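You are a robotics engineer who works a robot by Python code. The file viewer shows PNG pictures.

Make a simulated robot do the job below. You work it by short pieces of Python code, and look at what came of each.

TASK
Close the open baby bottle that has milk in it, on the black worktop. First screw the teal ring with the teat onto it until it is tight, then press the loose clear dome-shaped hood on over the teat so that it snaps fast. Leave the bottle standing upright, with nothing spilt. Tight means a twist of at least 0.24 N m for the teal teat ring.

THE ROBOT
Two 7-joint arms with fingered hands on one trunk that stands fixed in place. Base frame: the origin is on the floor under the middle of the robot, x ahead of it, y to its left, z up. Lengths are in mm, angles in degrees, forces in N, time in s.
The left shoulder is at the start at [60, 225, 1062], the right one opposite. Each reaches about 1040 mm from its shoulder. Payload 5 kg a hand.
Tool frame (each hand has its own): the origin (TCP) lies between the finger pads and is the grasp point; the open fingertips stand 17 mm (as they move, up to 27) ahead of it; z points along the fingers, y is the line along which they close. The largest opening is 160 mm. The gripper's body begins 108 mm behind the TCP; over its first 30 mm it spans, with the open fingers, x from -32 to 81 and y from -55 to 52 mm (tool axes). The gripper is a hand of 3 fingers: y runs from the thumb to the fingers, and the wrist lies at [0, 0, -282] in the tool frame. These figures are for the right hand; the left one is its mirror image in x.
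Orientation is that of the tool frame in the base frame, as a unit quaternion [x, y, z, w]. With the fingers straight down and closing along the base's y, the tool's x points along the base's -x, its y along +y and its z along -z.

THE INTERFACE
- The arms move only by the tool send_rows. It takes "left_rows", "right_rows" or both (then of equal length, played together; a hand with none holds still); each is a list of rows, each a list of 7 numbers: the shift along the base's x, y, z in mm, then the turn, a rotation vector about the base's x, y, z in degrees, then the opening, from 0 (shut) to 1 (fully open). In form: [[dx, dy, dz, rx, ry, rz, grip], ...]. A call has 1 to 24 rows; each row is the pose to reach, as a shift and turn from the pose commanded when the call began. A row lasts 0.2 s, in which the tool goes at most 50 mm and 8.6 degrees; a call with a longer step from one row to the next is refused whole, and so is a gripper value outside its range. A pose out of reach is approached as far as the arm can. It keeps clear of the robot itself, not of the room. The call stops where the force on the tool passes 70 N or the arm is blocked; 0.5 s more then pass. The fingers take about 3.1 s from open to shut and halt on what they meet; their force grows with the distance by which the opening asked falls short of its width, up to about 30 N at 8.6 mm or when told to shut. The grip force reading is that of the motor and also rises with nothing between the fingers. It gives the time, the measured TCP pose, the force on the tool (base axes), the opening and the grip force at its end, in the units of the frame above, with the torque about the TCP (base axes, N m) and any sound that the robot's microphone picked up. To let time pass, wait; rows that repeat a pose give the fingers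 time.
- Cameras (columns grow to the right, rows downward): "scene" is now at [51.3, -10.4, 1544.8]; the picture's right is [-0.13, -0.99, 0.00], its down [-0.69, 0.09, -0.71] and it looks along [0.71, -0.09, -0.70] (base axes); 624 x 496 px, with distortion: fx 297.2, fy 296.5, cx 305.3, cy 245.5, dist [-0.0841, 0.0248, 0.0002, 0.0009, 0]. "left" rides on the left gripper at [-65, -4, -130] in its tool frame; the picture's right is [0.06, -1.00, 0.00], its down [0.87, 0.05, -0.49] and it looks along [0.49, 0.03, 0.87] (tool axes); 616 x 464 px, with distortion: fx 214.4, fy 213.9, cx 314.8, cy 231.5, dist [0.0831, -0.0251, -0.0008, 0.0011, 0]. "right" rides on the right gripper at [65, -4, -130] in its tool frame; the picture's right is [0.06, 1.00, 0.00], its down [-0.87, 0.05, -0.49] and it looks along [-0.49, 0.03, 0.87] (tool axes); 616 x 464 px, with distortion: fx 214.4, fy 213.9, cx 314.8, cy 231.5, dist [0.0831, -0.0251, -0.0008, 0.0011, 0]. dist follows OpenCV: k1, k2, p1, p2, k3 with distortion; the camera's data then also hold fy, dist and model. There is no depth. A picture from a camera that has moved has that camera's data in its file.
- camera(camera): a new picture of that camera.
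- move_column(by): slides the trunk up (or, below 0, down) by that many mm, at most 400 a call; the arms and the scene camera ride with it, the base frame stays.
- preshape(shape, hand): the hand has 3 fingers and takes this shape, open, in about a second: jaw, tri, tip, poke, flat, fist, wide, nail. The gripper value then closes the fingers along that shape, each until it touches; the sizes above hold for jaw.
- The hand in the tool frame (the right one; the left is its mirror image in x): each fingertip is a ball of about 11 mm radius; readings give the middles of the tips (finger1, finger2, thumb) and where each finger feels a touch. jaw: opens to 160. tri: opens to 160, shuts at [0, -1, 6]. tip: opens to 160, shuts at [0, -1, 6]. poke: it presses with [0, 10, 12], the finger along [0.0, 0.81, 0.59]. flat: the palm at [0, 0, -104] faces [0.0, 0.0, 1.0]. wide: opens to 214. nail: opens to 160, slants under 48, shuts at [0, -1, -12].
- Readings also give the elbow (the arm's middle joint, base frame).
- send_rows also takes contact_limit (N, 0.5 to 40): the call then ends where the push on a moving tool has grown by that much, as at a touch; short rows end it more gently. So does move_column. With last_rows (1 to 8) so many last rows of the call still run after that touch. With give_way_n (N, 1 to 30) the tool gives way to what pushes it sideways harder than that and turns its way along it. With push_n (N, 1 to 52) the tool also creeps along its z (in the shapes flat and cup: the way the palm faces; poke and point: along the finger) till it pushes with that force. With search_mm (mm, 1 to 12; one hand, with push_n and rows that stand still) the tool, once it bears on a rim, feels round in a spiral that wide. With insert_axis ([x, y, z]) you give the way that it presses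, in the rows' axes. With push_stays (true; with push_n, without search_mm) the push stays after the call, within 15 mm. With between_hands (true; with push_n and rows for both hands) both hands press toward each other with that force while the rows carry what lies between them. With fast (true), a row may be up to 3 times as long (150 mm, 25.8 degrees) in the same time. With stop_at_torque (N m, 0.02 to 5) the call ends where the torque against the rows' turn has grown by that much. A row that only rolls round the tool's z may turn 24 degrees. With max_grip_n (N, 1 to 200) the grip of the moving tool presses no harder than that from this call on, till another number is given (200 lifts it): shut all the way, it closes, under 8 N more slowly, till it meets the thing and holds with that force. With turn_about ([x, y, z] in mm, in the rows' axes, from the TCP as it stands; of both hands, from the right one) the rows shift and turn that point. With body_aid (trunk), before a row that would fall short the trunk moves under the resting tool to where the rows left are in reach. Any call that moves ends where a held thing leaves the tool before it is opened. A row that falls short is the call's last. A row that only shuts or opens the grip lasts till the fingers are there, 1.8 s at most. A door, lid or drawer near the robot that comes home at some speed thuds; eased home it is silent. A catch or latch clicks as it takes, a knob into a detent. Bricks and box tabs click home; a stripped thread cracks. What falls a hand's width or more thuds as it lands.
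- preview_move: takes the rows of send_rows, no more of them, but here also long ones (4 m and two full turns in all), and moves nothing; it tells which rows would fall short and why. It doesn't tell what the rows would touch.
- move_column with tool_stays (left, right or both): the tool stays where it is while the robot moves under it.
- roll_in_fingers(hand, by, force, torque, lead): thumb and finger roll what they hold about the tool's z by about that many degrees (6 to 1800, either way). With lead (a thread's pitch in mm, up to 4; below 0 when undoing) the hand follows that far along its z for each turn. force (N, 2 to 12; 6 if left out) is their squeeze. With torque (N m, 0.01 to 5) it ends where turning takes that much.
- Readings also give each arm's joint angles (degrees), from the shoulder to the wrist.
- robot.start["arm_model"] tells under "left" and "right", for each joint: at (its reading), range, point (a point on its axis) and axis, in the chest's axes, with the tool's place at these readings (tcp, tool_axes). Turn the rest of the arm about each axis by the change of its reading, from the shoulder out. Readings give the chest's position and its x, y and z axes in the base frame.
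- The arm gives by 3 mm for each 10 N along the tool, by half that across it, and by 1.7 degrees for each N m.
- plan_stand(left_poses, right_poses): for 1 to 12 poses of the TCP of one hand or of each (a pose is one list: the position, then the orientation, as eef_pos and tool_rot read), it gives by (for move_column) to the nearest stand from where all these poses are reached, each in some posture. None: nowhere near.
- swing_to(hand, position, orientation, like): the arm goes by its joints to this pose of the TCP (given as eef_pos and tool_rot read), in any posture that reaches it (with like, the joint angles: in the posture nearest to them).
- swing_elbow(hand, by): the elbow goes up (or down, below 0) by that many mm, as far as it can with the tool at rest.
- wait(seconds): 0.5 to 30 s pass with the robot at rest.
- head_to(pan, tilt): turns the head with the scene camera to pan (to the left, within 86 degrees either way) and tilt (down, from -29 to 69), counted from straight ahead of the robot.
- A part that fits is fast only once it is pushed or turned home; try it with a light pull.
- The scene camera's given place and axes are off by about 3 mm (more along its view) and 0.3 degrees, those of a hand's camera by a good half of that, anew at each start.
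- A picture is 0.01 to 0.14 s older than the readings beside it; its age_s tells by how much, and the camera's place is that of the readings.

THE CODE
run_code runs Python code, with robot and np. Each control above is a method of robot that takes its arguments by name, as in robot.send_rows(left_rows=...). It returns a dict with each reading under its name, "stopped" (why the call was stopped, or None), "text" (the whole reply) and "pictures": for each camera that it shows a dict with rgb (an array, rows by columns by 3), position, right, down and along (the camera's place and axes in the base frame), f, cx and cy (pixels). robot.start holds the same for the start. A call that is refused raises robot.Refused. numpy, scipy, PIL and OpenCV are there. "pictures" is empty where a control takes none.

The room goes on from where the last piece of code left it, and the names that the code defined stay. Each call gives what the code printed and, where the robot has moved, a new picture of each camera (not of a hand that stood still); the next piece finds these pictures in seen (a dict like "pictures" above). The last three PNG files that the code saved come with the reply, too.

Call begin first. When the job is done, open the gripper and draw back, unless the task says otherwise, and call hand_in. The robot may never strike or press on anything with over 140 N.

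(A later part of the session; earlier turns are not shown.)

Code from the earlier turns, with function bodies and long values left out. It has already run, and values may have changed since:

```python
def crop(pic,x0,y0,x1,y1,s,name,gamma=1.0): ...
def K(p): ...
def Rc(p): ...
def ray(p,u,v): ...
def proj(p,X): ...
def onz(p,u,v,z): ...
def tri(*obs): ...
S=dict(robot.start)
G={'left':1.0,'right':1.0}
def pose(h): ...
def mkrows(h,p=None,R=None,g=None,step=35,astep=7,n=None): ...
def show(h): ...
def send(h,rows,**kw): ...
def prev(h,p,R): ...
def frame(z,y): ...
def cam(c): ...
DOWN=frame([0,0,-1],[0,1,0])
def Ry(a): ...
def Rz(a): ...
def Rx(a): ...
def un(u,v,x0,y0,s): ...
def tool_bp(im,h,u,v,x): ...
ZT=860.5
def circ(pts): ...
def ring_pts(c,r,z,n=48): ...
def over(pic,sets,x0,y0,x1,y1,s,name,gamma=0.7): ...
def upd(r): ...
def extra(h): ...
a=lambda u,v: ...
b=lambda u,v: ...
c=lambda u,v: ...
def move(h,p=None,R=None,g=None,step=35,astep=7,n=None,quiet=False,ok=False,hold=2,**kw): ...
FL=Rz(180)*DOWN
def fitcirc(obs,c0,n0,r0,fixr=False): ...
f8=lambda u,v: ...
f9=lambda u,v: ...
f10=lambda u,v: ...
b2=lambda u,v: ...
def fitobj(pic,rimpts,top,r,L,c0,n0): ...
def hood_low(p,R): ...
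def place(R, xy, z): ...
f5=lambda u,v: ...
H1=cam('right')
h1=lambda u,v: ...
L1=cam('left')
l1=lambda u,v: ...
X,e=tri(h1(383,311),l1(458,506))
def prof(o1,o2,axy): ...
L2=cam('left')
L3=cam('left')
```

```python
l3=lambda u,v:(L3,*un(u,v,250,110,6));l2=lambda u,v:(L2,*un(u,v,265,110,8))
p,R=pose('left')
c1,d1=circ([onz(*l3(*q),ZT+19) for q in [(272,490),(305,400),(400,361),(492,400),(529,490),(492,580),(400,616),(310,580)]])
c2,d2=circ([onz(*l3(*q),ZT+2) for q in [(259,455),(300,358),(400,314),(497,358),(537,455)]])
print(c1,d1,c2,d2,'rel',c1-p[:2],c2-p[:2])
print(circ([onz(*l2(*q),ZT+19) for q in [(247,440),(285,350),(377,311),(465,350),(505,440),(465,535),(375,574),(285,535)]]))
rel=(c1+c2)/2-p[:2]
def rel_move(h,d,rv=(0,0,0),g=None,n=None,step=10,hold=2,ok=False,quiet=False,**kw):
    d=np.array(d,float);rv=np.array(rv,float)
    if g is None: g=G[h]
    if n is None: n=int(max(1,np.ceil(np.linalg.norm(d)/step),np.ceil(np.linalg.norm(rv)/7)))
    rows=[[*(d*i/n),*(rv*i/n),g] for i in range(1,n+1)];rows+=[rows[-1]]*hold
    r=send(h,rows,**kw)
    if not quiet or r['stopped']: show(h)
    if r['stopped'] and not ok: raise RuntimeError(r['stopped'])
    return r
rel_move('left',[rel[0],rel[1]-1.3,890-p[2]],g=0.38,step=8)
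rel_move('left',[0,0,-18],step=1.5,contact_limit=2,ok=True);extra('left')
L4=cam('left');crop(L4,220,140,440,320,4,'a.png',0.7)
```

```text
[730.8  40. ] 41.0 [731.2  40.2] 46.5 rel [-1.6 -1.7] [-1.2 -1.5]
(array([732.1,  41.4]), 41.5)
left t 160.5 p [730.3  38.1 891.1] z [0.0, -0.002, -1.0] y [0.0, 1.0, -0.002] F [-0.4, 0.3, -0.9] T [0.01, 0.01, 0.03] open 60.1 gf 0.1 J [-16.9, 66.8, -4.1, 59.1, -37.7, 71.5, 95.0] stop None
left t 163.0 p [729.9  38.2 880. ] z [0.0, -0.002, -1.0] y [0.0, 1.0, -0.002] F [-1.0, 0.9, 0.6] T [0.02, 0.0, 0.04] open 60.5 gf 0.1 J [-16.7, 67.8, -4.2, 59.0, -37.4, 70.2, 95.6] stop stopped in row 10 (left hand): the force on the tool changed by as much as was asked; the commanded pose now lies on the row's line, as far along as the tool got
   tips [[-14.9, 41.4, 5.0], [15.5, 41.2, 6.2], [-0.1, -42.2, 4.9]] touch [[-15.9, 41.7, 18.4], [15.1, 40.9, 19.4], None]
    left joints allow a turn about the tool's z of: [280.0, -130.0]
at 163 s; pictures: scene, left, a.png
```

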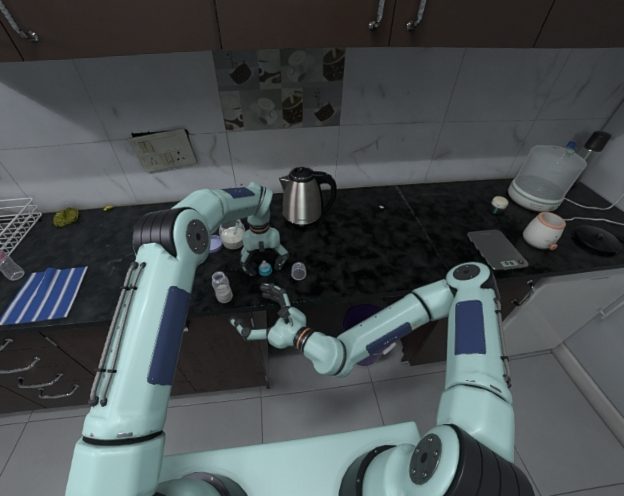

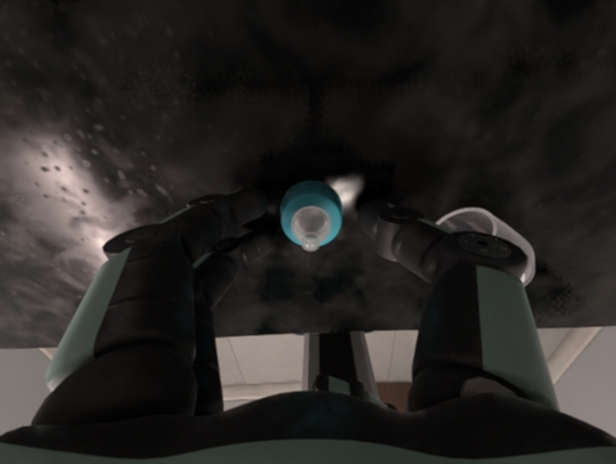

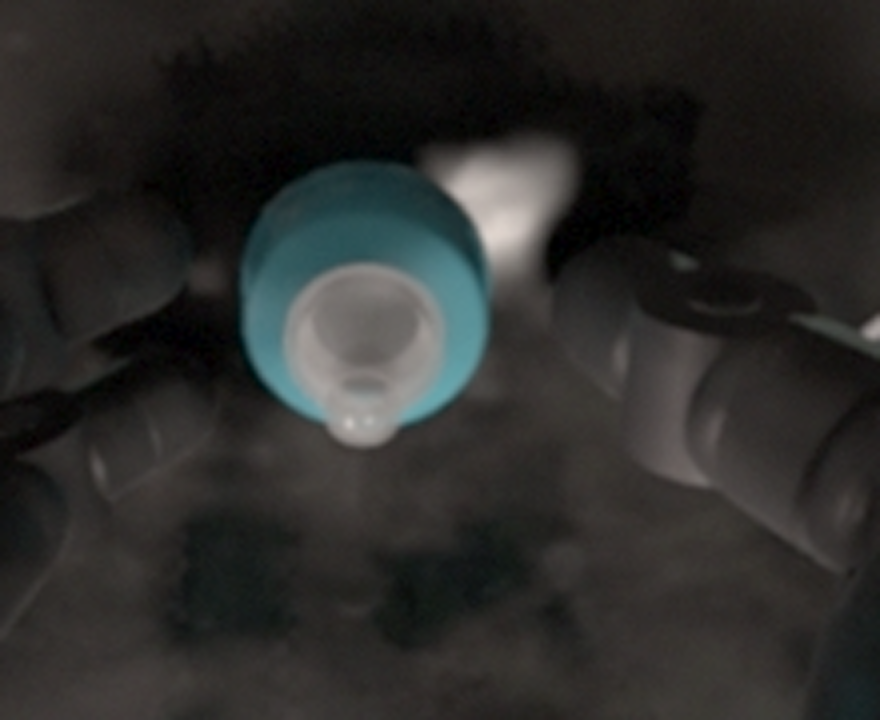

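```python
rel_move('left',[0,0,0.8])
send('left',[[0,0,0,0,0,0,0]]*3,max_grip_n=6);show('left');extra('left')
L5=cam('left');crop(L5,250,160,380,280,6,'a.png',0.7)
rel_move('left',[0,0,8],step=3);upd(robot.wait(seconds=2));extra('left')
L6=cam('left');crop(L6,250,160,380,280,6,'b.png',0.7)
```

```text
left t 163.7 p [731.   37.  880.1] z [0.0, -0.002, -1.0] y [0.0, 1.0, -0.002] F [0.2, -0.3, 0.0] T [-0.01, -0.01, 0.01] open 60.5 gf 0.1 J [-16.7, 67.7, -4.2, 59.0, -37.4, 70.4, 95.5] stop None
left t 165.6 p [731.   37.1 880.1] z [0.0, -0.002, -1.0] y [0.0, 1.0, -0.002] F [-0.9, 0.0, 0.2] T [-0.02, -0.02, 0.0] open 34.1 gf 4.0 J [-16.7, 67.7, -4.2, 59.0, -37.4, 70.4, 95.5] stop None
   tips [[-14.9, 30.2, 6.0], [14.8, 27.6, 5.9], [-0.3, -27.3, 5.5]] touch [[-11.5, 21.4, 6.5], [9.6, 21.6, 5.6], [-1.5, -16.4, 4.5]]
    left joints allow a turn about the tool's z of: [280.0, -130.0]
left t 166.7 p [730.1  37.4 886.6] z [0.0, -0.002, -1.0] y [0.0, 1.0, -0.002] F [0.7, 0.7, 0.0] T [-0.02, 0.04, -0.02] open 34.0 gf 4.2 J [-16.9, 67.2, -4.3, 59.0, -37.5, 71.1, 95.1] stop None
   tips [[-14.9, 30.2, 6.0], [14.8, 27.6, 5.9], [-0.3, -27.3, 5.5]] touch [[-11.6, 21.9, 7.1], [8.6, 21.6, 6.2], [-0.9, -16.7, 4.9]]
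at 169 s; pictures: scene, left, a.png, b.png
```

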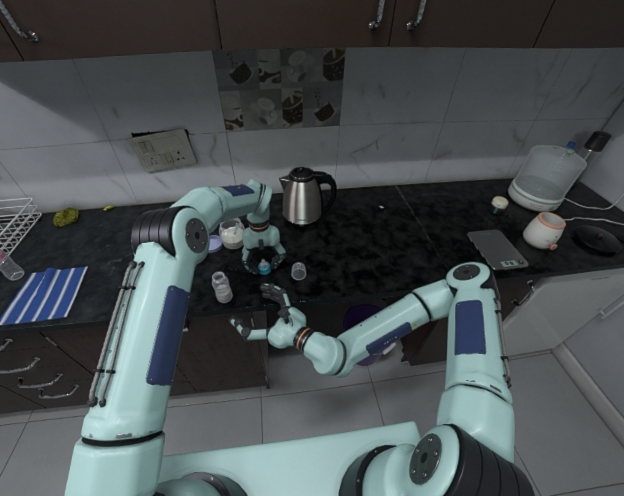

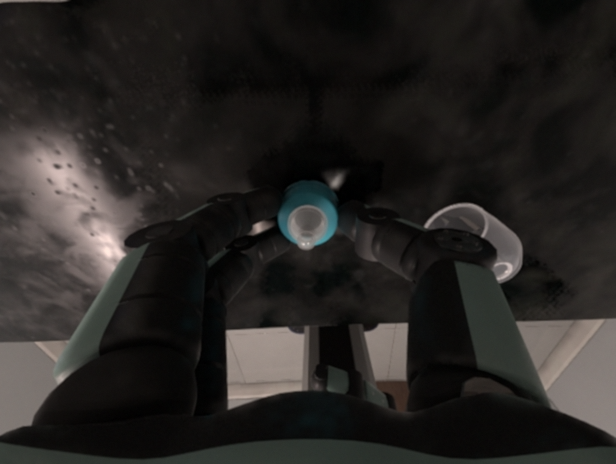

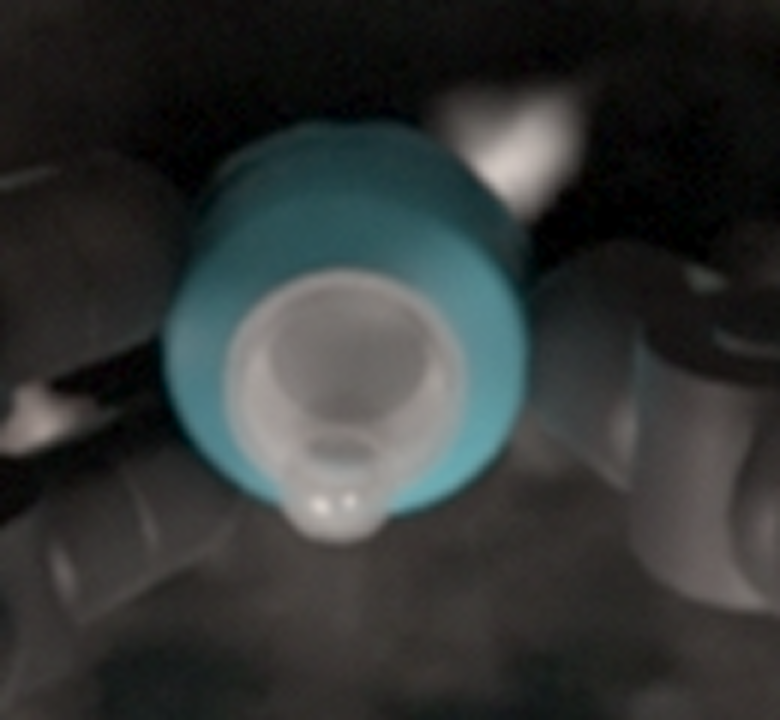

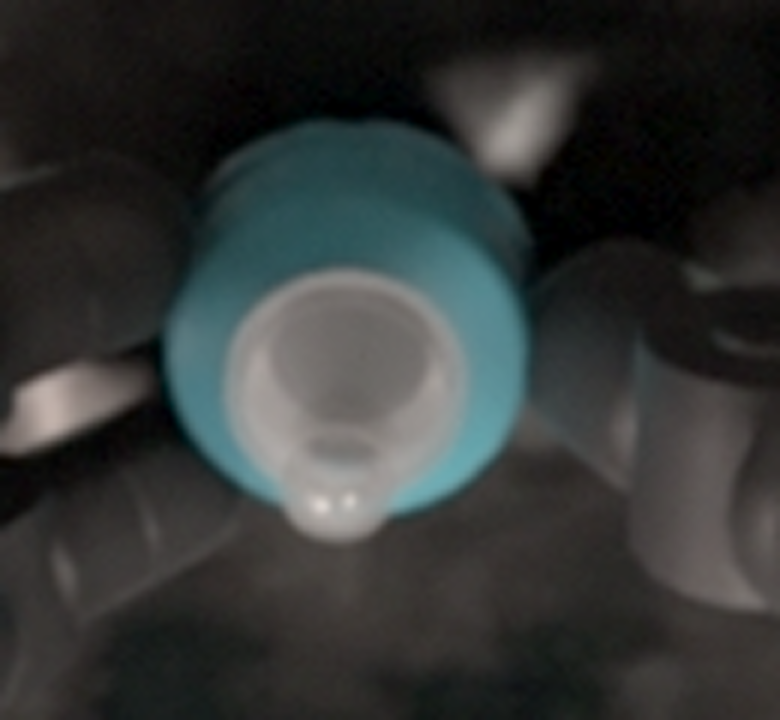

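```python
l6=lambda u,v:(L6,*un(u,v,250,160,6))
p,R=pose('left')
pts=[tuple(R.inv().apply(onz(*l6(*q),p[2]-0.7)-p)) for q in [(166,345),(190,440),(270,502),(430,505),(500,445),(528,350),(480,245),(350,190),(220,245)]]
print('ring in tool (cam)',circ(pts),' tips',circ(S['left_fingertips']))
bot=np.array([636.5,173.5]);Rb=Rz(45)*Ry(-83)*FL;zt=Rb.as_matrix()[:,2]
pb=np.array([*bot,896])-5*zt
move('right',pb-70*zt,Rb,g=0.5,step=15)
H2=cam('right');crop(H2,220,40,420,280,4,'a.png',0.7)
over(H2,[ring_pts(bot,24,ZT+2),ring_pts(bot,17,970),ring_pts(bot,24,ZT+37)],220,40,420,280,4,'a.png')
```

```text
ring in tool (cam) (array([-1.1,  5.8]), 40.8)  tips (array([-2.3,  2.8]), 60.3)
right t 170.5 p [583.7 122.3 902.3] z [0.703, 0.7, -0.126] y [0.706, -0.708, 0.001] F [0.6, 0.7, 0.8] T [0.03, -0.01, -0.02] open 80.6 gf 0.1 J [31.3, 87.3, 39.5, 124.8, -14.6, -66.5, 39.4] stop None
at 171 s; pictures: scene, right, a.png
```

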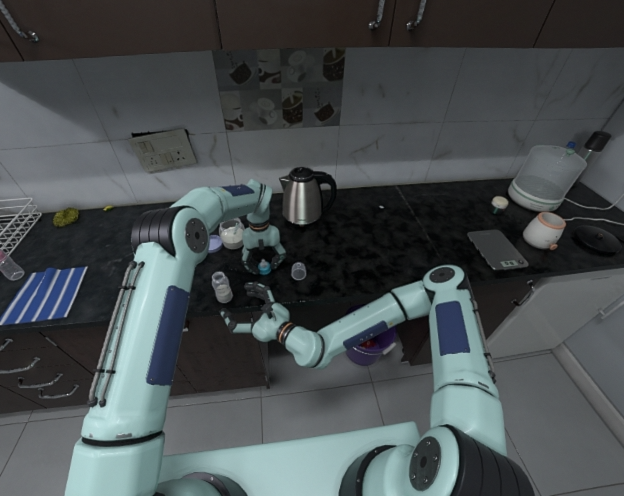

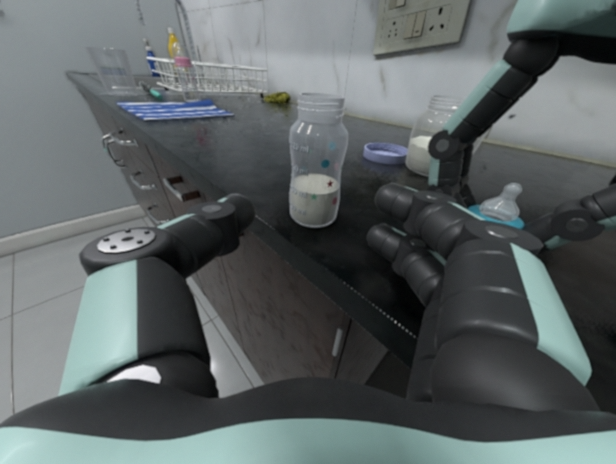

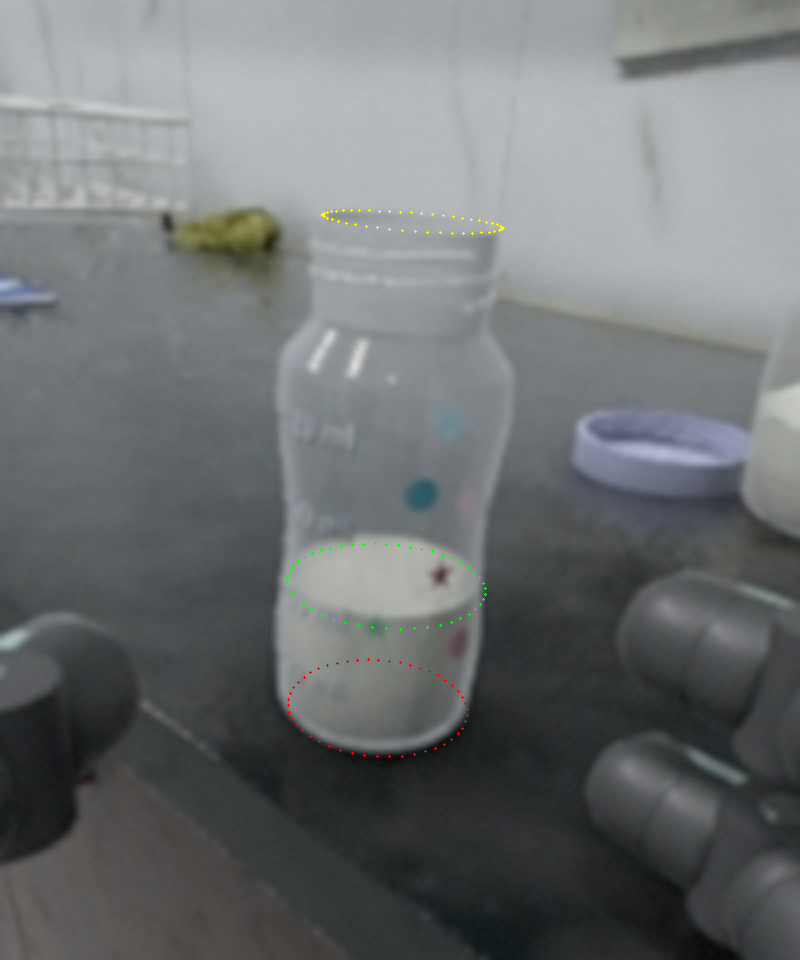

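```python
move('right',pb-25*zt,Rb,step=8)
move('right',pb,Rb,step=4,contact_limit=3,g=0.42)
H3=cam('right')
over(H3,[ring_pts(bot,24,ZT+2),ring_pts(bot,17,970),ring_pts(bot,24,ZT+37)],200,20,440,290,4,'a.png')
```

```text
right t 172.2 p [615.6 151.8 901.2] z [0.704, 0.7, -0.123] y [0.705, -0.709, 0.001] F [-0.2, -0.4, -0.3] T [-0.04, 0.04, 0.01] open 80.6 gf 0.1 J [27.0, 88.7, 41.3, 117.9, -13.6, -63.1, 39.9] stop None
right t 174.2 p [632.9 168.5 897.8] z [0.703, 0.701, -0.119] y [0.705, -0.709, -0.005] F [-0.2, 0.1, -0.3] T [-0.01, -0.03, 0.01] open 67.2 gf 0.0 J [24.8, 90.3, 41.9, 113.3, -14.3, -61.0, 40.6] stop None
at 174 s; pictures: scene, right, a.png
```

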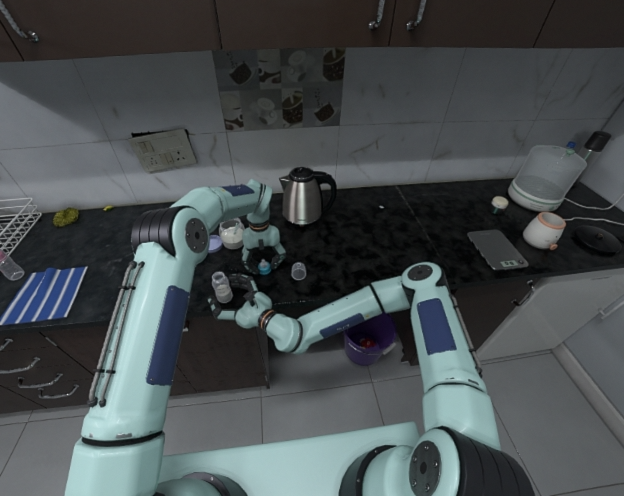

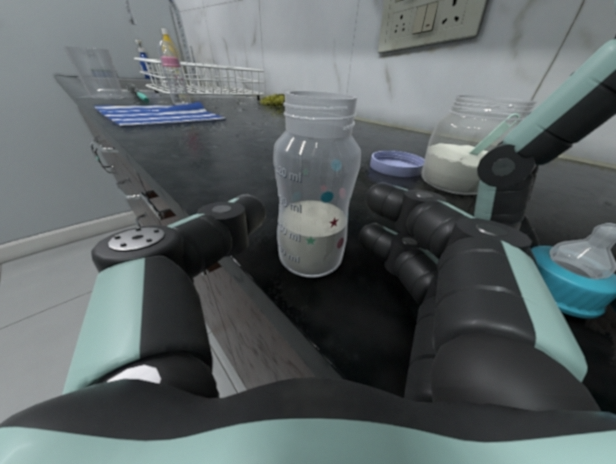

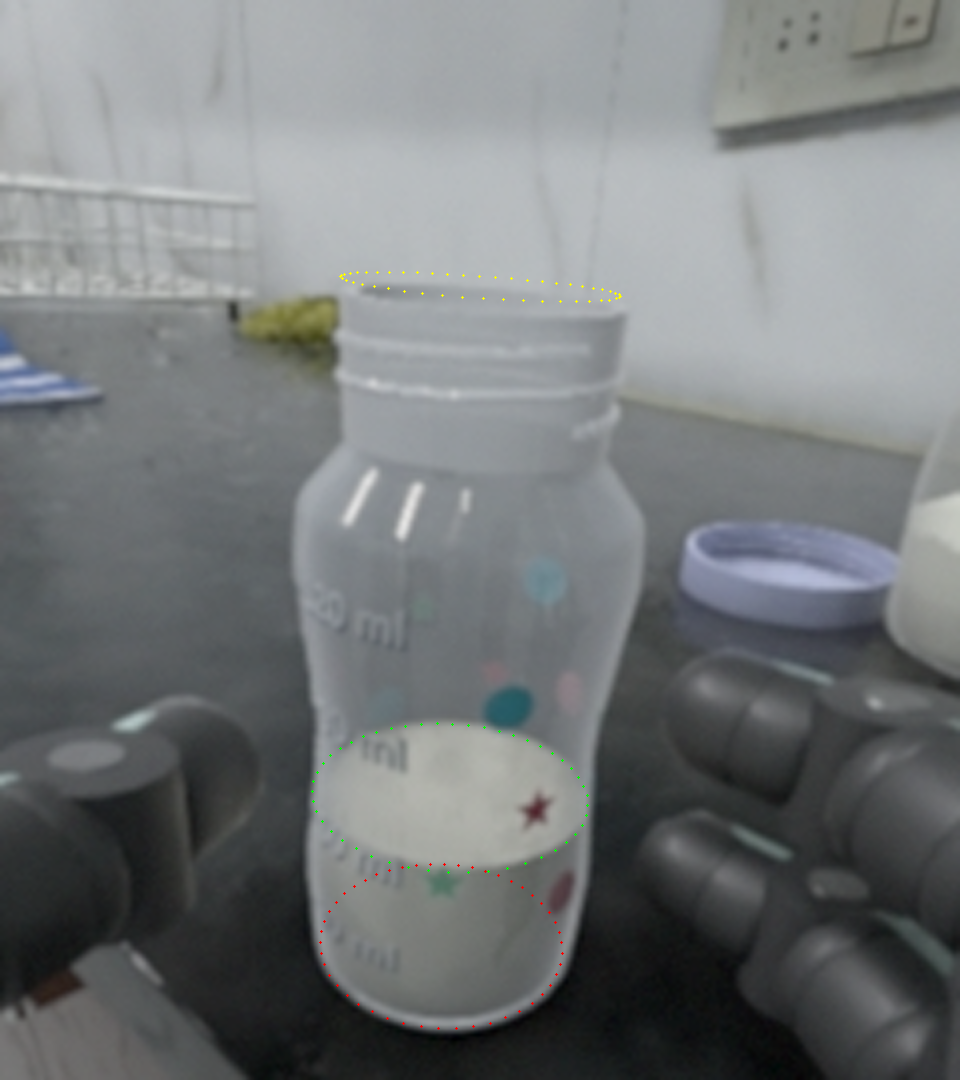

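```python
p,R=pose('right');y=R.as_matrix()[:,1]
rel_move('right',-0.7*y+1.0*R.as_matrix()[:,2]*[1,1,0])
send('right',[[0,0,0,0,0,0,0]]*2,max_grip_n=4);show('right');extra('right')
H4=cam('right');crop(H4,200,20,440,290,3,'a.png',0.8)
send('right',[[0,0,0,0,0,0,0]]*5,max_grip_n=20);show('right');extra('right')
H5=cam('right');crop(H5,200,20,440,290,3,'b.png',0.8)
```

```text
right t 174.9 p [633.7 170.7 897.7] z [0.702, 0.702, -0.119] y [0.706, -0.708, -0.004] F [0.6, 0.0, 0.3] T [0.01, 0.01, -0.01] open 67.2 gf 0.0 J [24.6, 90.4, 42.0, 113.1, -14.3, -61.0, 40.6] stop None
right t 176.6 p [633.7 170.7 897.6] z [0.702, 0.702, -0.119] y [0.706, -0.708, -0.004] F [0.3, 0.2, 1.3] T [0.02, 0.0, -0.01] open 42.9 gf 4.2 J [24.6, 90.4, 42.0, 113.1, -14.2, -61.0, 40.6] stop None
   tips [[15.6, 33.5, 5.7], [-15.0, 32.3, 5.6], [-0.4, -32.4, 5.0]] touch [[14.9, 23.7, 4.5], [-15.3, 24.1, 7.1], [-0.2, -22.7, 4.1]]
    right joints allow a turn about the tool's z of: [190.0, -260.0]
right t 177.7 p [633.7 170.7 897.6] z [0.703, 0.701, -0.119] y [0.705, -0.709, -0.005] F [0.2, 1.1, 0.1] T [-0.01, 0.03, 0.01] open 42.0 gf 20.0 J [24.6, 90.4, 42.0, 113.1, -14.2, -61.0, 40.6] stop None
   tips [[15.6, 31.5, 5.7], [-14.3, 31.9, 6.5], [-0.4, -31.9, 5.7]] touch [[14.7, 24.0, 4.4], [-15.3, 24.1, 6.4], [0.6, -23.1, 4.2]]
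    right joints allow a turn about the tool's z of: [190.0, -260.0]
at 178 s; pictures: scene, right, a.png, b.png
```

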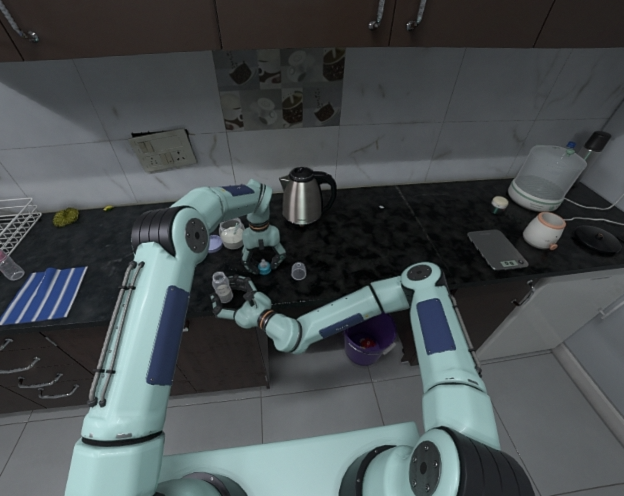

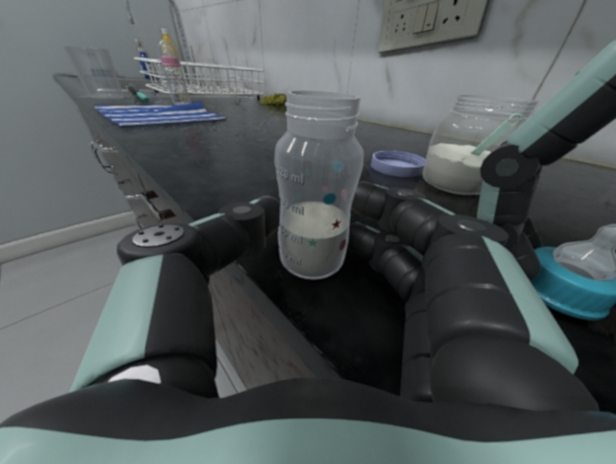

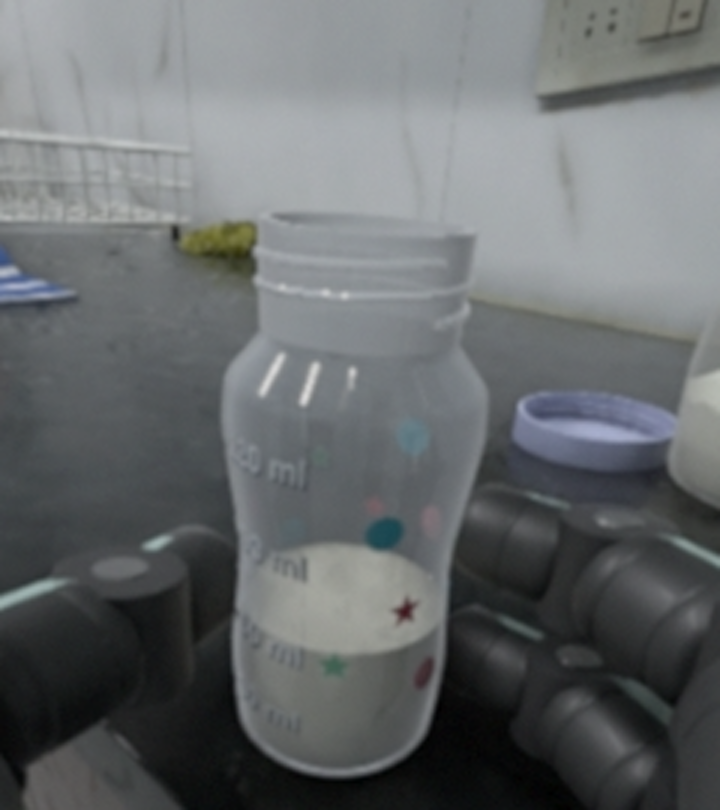

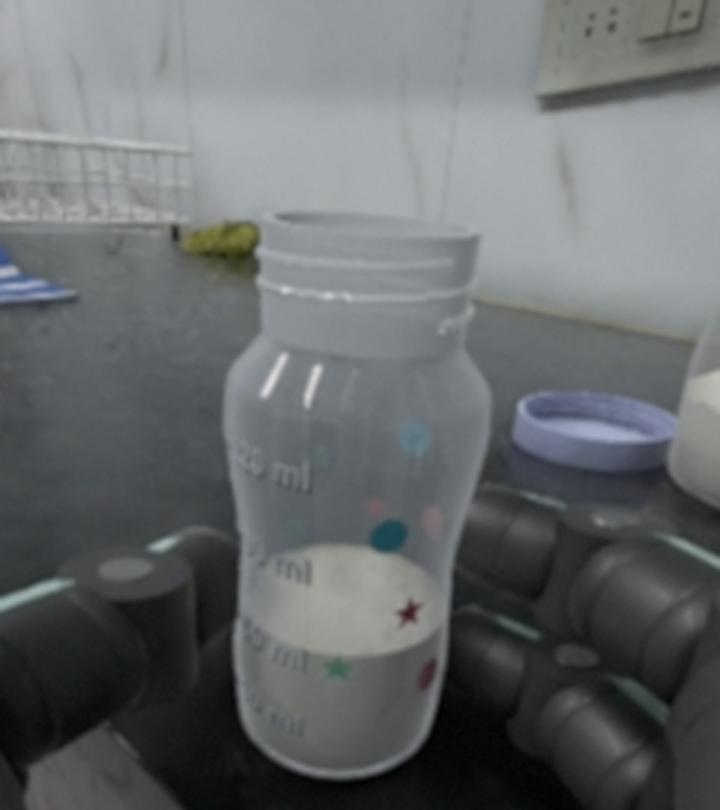

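```python
RL=Rz(45)*DOWN
move('left',[728,45,1020],DOWN,step=8);extra('left')
move('left',[675,172,1020],RL,step=8,astep=4);extra('left')
L7=cam('left');crop(L7,240,150,400,310,5,'a.png',0.7)
```

```text
left t 181.6 p [ 728.2   43.4 1020. ] z [0.002, 0.008, -1.0] y [-0.002, 1.0, 0.008] F [0.0, 0.2, -0.2] T [0.04, 0.01, -0.02] open 34.0 gf 4.0 J [-21.1, 58.8, -6.7, 55.0, -39.8, 86.9, 87.1] stop None
   tips [[-14.9, 30.2, 6.0], [14.8, 27.6, 5.9], [-0.3, -27.3, 5.5]] touch [[-13.2, 21.8, 6.8], [8.7, 22.3, 6.2], [-0.5, -17.1, 4.5]]
    left joints allow a turn about the tool's z of: [270.0, -160.0]
left t 186.0 p [ 674.7  173.1 1018.1] z [0.0, 0.0, -1.0] y [-0.704, 0.71, 0.0] F [0.3, -1.1, 1.2] T [0.01, 0.0, 0.01] open 34.0 gf 4.3 J [-18.0, 43.6, -15.1, 79.1, -30.8, 71.9, 127.0] stop None
   tips [[-14.9, 30.2, 6.0], [14.8, 27.6, 5.9], [-0.3, -27.3, 5.5]] touch [[-12.7, 22.2, 5.8], [9.4, 20.8, 6.0], [-1.1, -16.7, 5.1]]
    left joints allow a turn about the tool's z of: [310.0, -150.0]
at 186 s; pictures: scene, left, a.png
```

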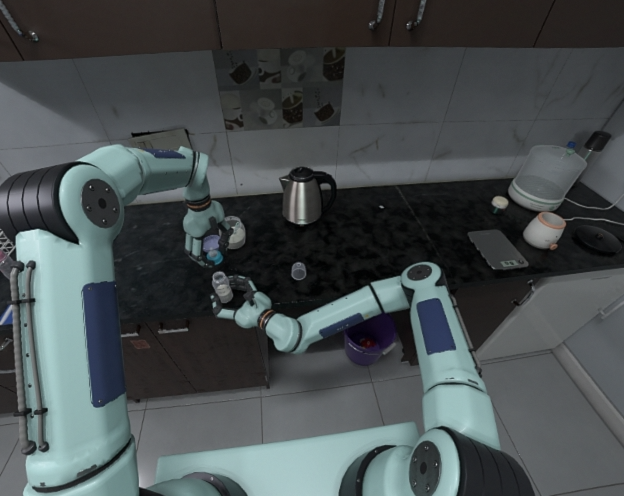

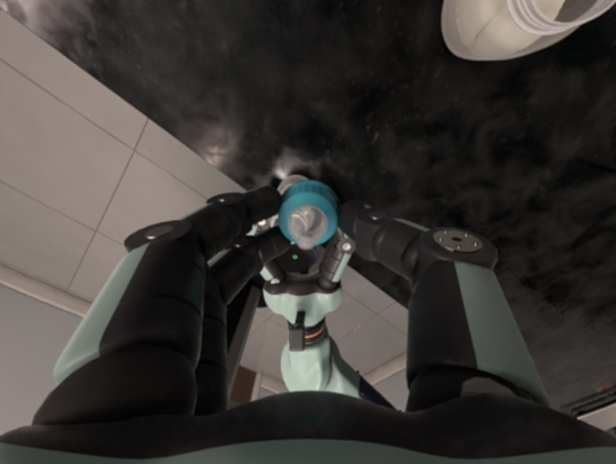

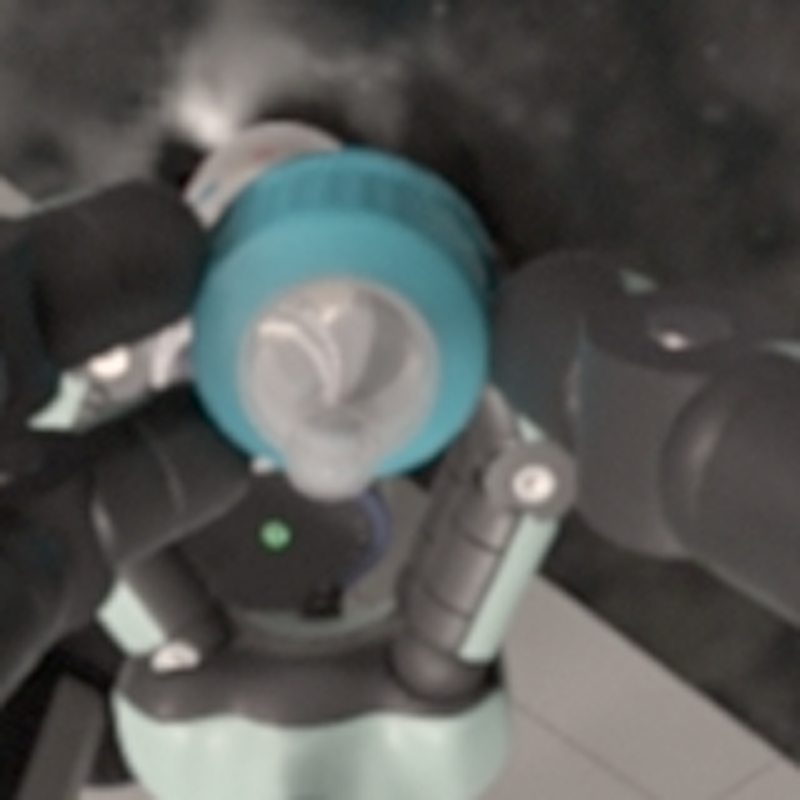

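```python
offr=np.array([-2.3,2.8,0])
bot=np.array([637.2,173.2])
tp=np.array([*bot,1002])-RL.apply(offr)
move('left',tp,RL,step=6);extra('left')
H6=cam('right');L8=cam('left')
crop(H6,230,0,420,170,5,'a.png',0.8);crop(L8,240,130,400,290,5,'b.png',0.7)
crop(cam('scene'),180,230,270,320,9,'c.png',0.7)
```

```text
left t 187.9 p [ 638.6  168.3 1004.1] z [0.003, -0.001, -1.0] y [-0.709, 0.705, -0.003] F [0.4, -0.5, -0.2] T [-0.01, -0.01, 0.0] open 34.0 gf 4.2 J [-19.9, 40.1, -15.8, 89.1, -29.4, 64.5, 132.2] stop None
   tips [[-14.9, 30.2, 6.0], [14.8, 27.6, 5.9], [-0.3, -27.3, 5.5]] touch [[-12.7, 22.1, 5.3], [8.8, 21.0, 5.5], [-1.0, -16.7, 4.7]]
    left joints allow a turn about the tool's z of: [320.0, -150.0]
at 188 s; pictures: scene, left, a.png, b.png, c.png
```

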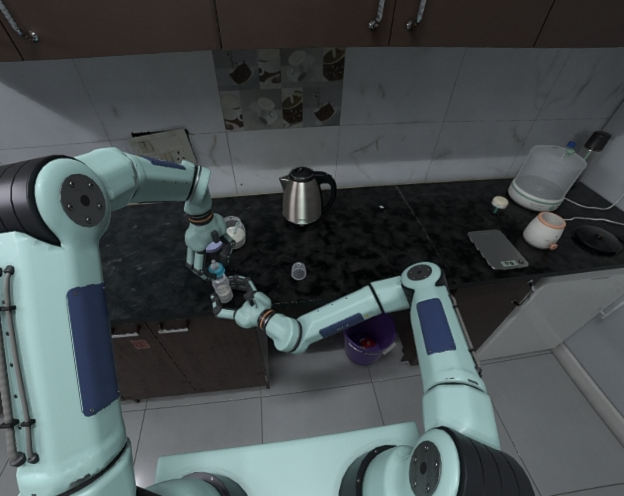

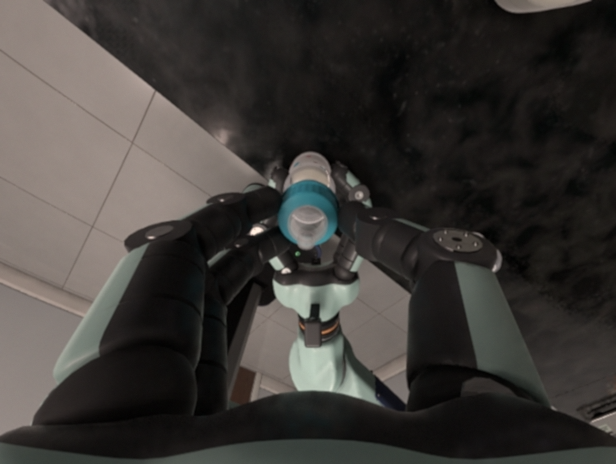

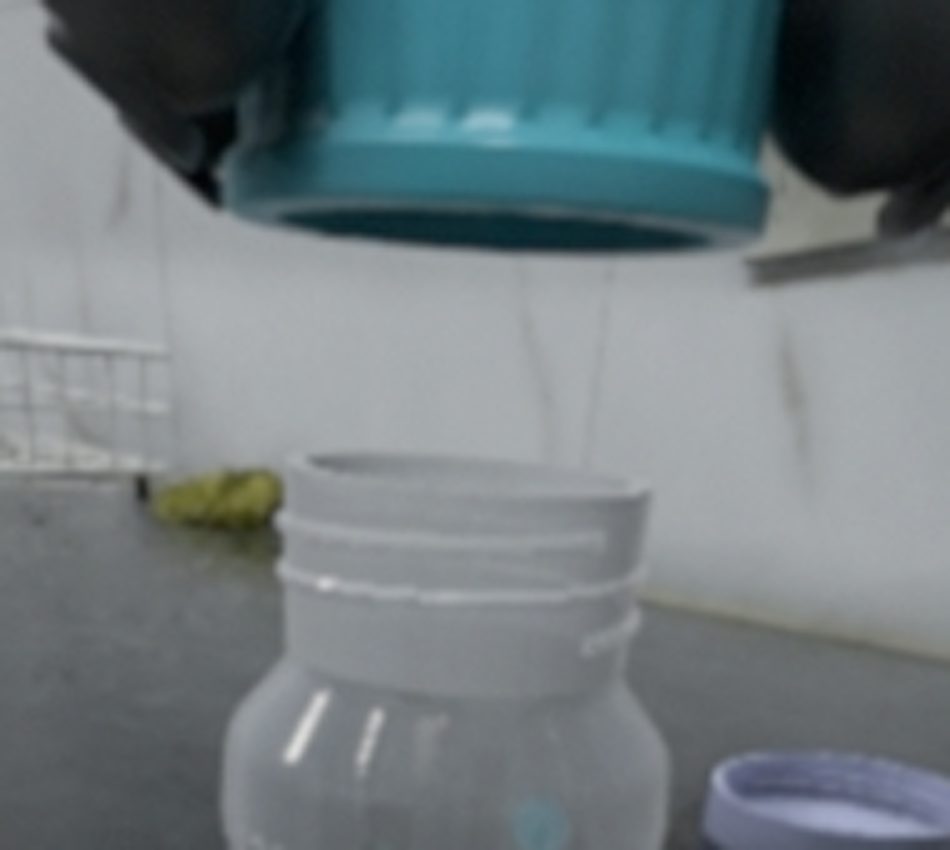

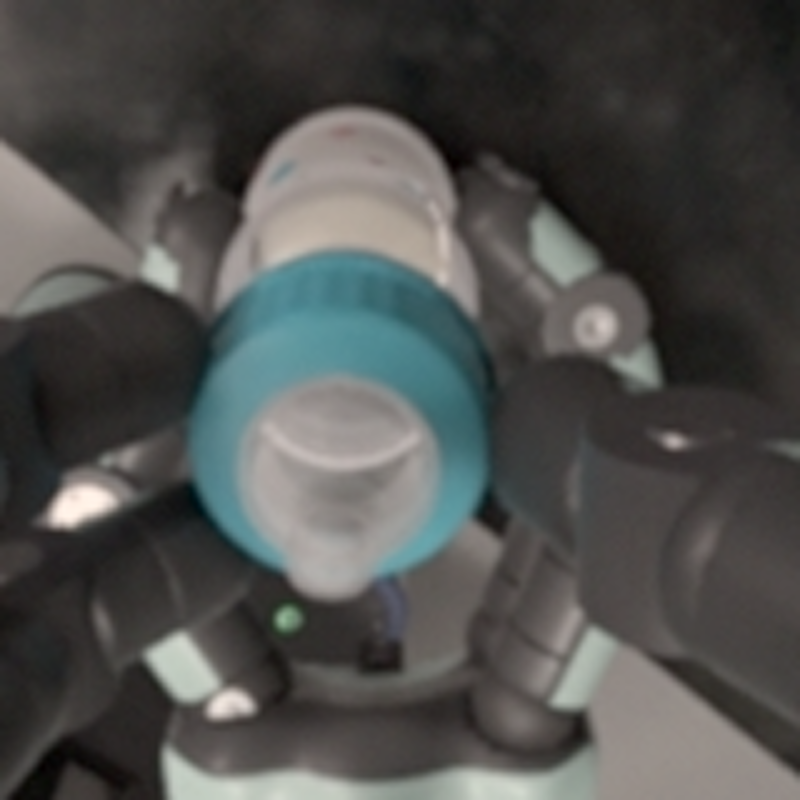

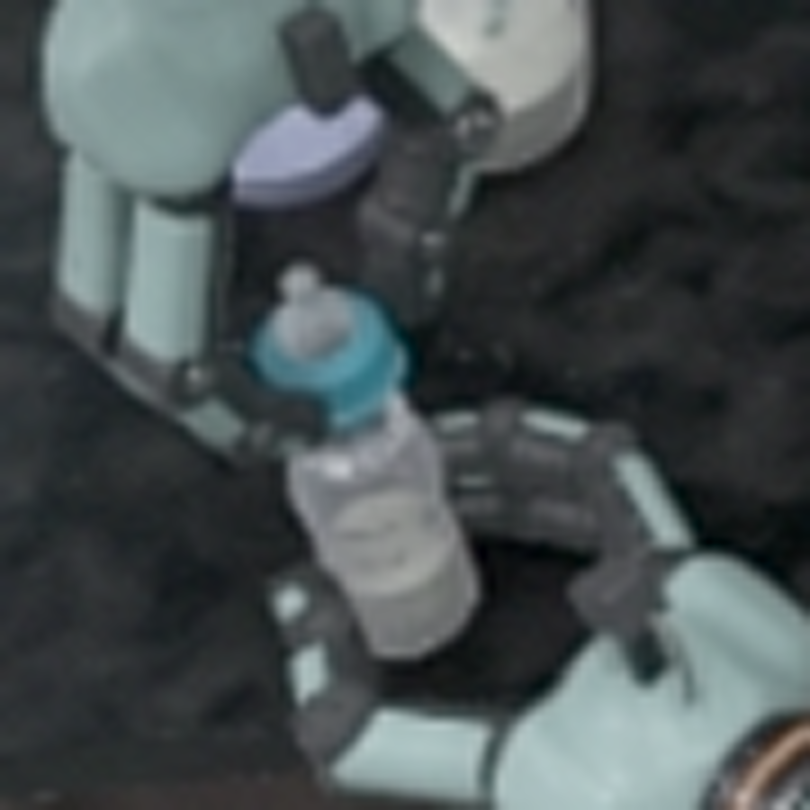

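```python
h6=lambda u,v:(H6,*un(u,v,230,0,5));l8=lambda u,v:(L8,*un(u,v,240,130,5))
e1=np.array([.7071,.7071]);e2=np.array([-.7071,.7071])
def cyl(obL,obR,D):
    o,d1=ray(*obL);o,d2=ray(*obR)
    h1_=d1[:2]/np.linalg.norm(d1[:2]);h2_=d2[:2]/np.linalg.norm(d2[:2])
    half=np.arccos(h1_@h2_)/2;m=(h1_+h2_);m/=np.linalg.norm(m);dist=D/2/np.sin(half)
    c=o[:2]+dist*m;t=dist*np.cos(half)
    return c,round(o[2]+t*d1[2]/np.linalg.norm(d1[:2]),1),round(o[2]+t*d2[2]/np.linalg.norm(d2[:2]),1)
cr=cyl(h6(222,200),h6(768,238),46.5);cn=cyl(h6(287,465),h6(652,492),34.2)
print('ring',cr,'neck',cn,'d along',(cr[0]-cn[0])@e1,'d lat',(cr[0]-cn[0])@e2)
print('neck2',cyl(h6(284,620),h6(628,650),34.2),'shoulder',cyl(h6(223,780),h6(669,800),47.5))
p,R=pose('left')
rc,_=circ([onz(*l8(*q),p[2]-0.7) for q in [(190,430),(215,515),(280,570),(400,572),(460,520),(492,440),(450,350),(345,308),(235,350)]]);print('ring L',rc,_)
rim=[onz(*l8(*q),969.5) for q in [(265,428),(295,455),(340,467),(385,458),(418,435)]];print(circ(rim),rim[2][:2]+16*e1)
print('d along',(rc-(rim[2][:2]+16*e1))@e1,'d lat',(rc-(rim[0][:2]+rim[4][:2])/2)@e2)
print('base L',circ([onz(*l8(*q),ZT+6) for q in [(243,205),(270,142),(352,106),(428,142),(458,205)]]))
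```

```text
ring (array([637.2, 172.4]), np.float64(986.4), np.float64(986.4)) neck (array([633.5, 169.8]), np.float64(969.0), np.float64(968.9)) d along 4.446038043772297 d lat -0.7608541338444127
neck2 (array([631.3, 168. ]), np.float64(956.9), np.float64(956.3)) shoulder (array([630.9, 167.7]), np.float64(942.1), np.float64(943.1))
ring L [636.1 171.5] 40.5
(array([633. , 169.5]), 31.3) [632.1 171. ]
d along 3.188565973901354 d lat -1.732865091390766
base L (array([632.1, 169.7]), 53.1)
at 188 s; pictures: none, as the robot has not moved
```

```python
d=-3.7*e1+1.1*e2
rel_move('left',[*d,-12],step=3)
H7=cam('right');L9=cam('left')
crop(H7,230,0,420,170,5,'a.png',0.8);crop(L9,240,130,400,290,5,'b.png',0.7)
```

```text
left t 189.4 p [635.2 168.6 994.2] z [0.003, -0.001, -1.0] y [-0.709, 0.705, -0.003] F [0.1, 0.3, -0.4] T [0.01, 0.02, -0.04] open 34.0 gf 3.8 J [-19.8, 40.4, -15.9, 90.4, -28.9, 62.6, 133.0] stop None
at 189 s; pictures: scene, left, a.png, b.png
```

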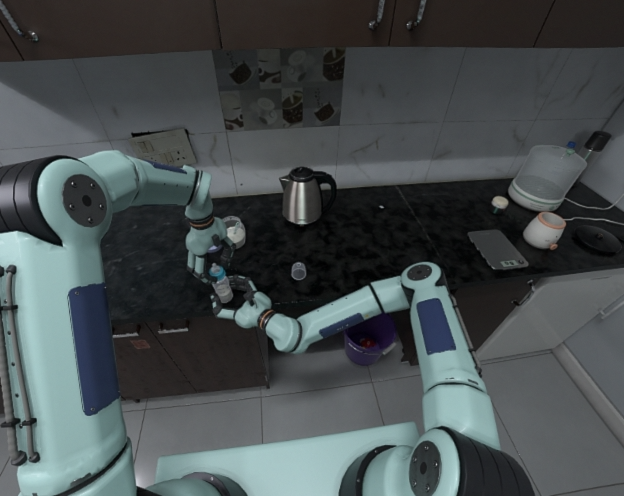

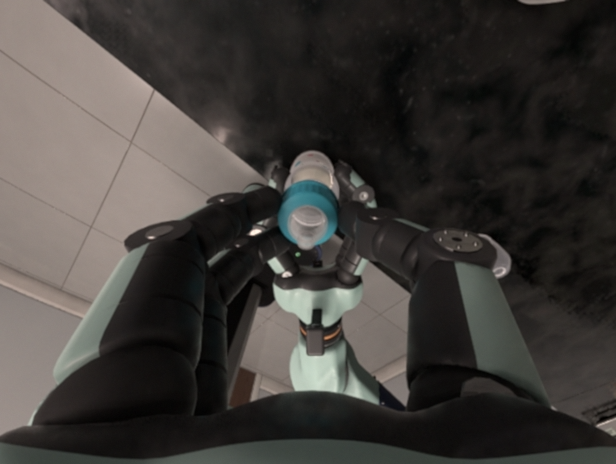

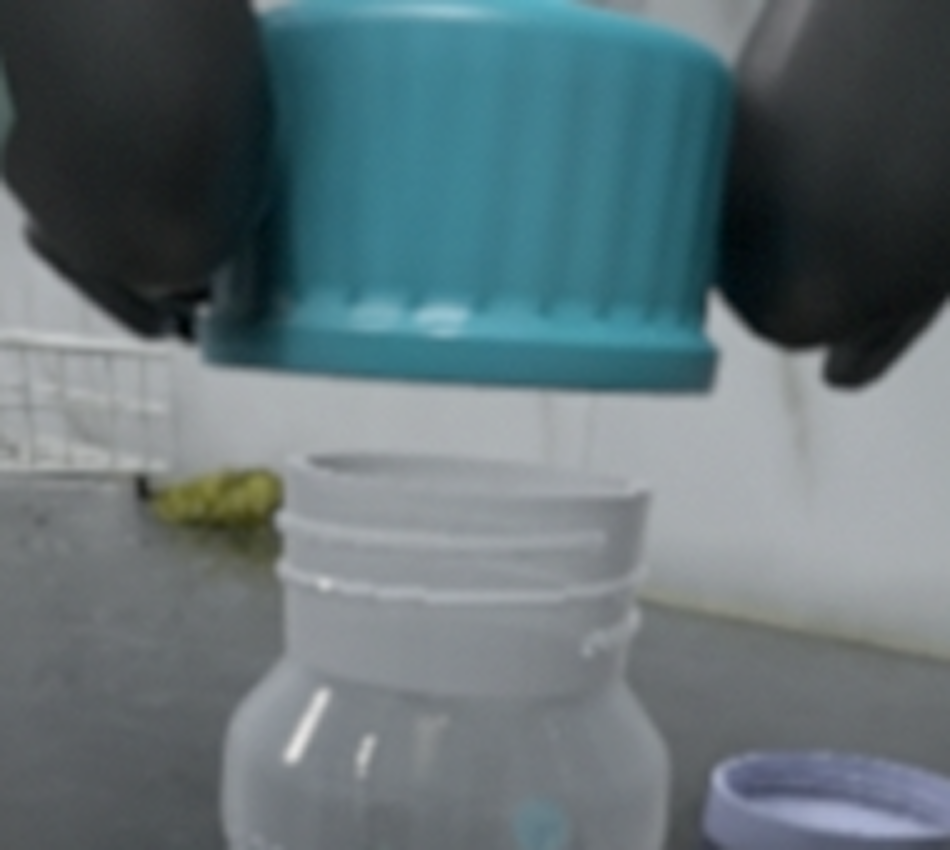

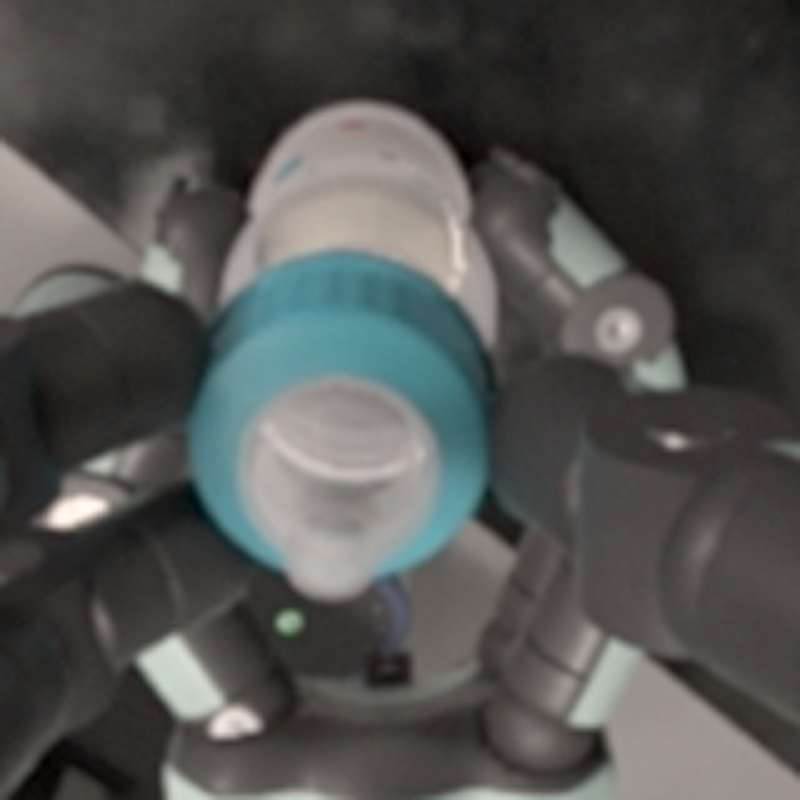

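```python
h7=lambda u,v:(H7,*un(u,v,230,0,5))
cr=cyl(h7(202,360),h7(716,391),46.5);print(cr,'d along',(cr[0]-cn[0])@e1,'d lat',(cr[0]-cn[0])@e2)
d=-1.2*e2-0.3*e1
rel_move('left',[*d,-4],step=2)
H8=cam('right');crop(H8,230,0,420,170,5,'a.png',0.8)
rel_move('left',[0,0,-16],step=1,contact_limit=2,ok=True);extra('left');show('right')
H9=cam('right');crop(H9,230,0,420,170,5,'b.png',0.8)
```

```text
(array([634.7, 173.1]), np.float64(975.9), np.float64(976.2)) d along 3.1345754030407154 d lat 1.5378720939891775
left t 190.5 p [634.5 165.6 989.6] z [0.003, -0.001, -1.0] y [-0.709, 0.705, -0.003] F [0.3, -0.4, -0.8] T [0.02, 0.0, 0.01] open 34.0 gf 4.4 J [-19.8, 40.8, -15.9, 90.5, -28.7, 62.0, 133.3] stop None
left t 194.2 p [636.4 167.3 976.5] z [0.002, 0.001, -1.0] y [-0.709, 0.705, -0.001] F [0.0, -0.2, 1.0] T [0.02, 0.05, 0.01] open 33.5 gf 5.0 J [-19.4, 41.8, -16.0, 91.0, -28.1, 60.1, 133.9] stop stopped in row 16 (left hand): the force on the tool changed by as much as was asked; the commanded pose now lies on the row's line, as far along as the tool got
   tips [[-14.9, 30.2, 6.0], [14.8, 27.6, 5.9], [-0.3, -27.3, 5.5]] touch [[-12.4, 21.4, 7.1], [9.0, 21.3, 6.2], [-1.2, -16.8, 4.9]]
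    left joints allow a turn about the tool's z of: [320.0, -150.0]
right t 194.2 p [633.7 170.6 897.7] z [0.703, 0.701, -0.119] y [0.705, -0.709, -0.005] F [0.2, -0.6, 1.3] T [-0.01, 0.01, 0.0] open 41.9 gf 19.9 J [24.6, 90.4, 42.0, 113.2, -14.1, -61.0, 40.6] stop stopped in row 16 (left hand): the force on the tool changed by as much as was asked; the commanded pose now lies on the row's line, as far along as the tool got
at 194 s; pictures: scene, left, a.png, b.png
```

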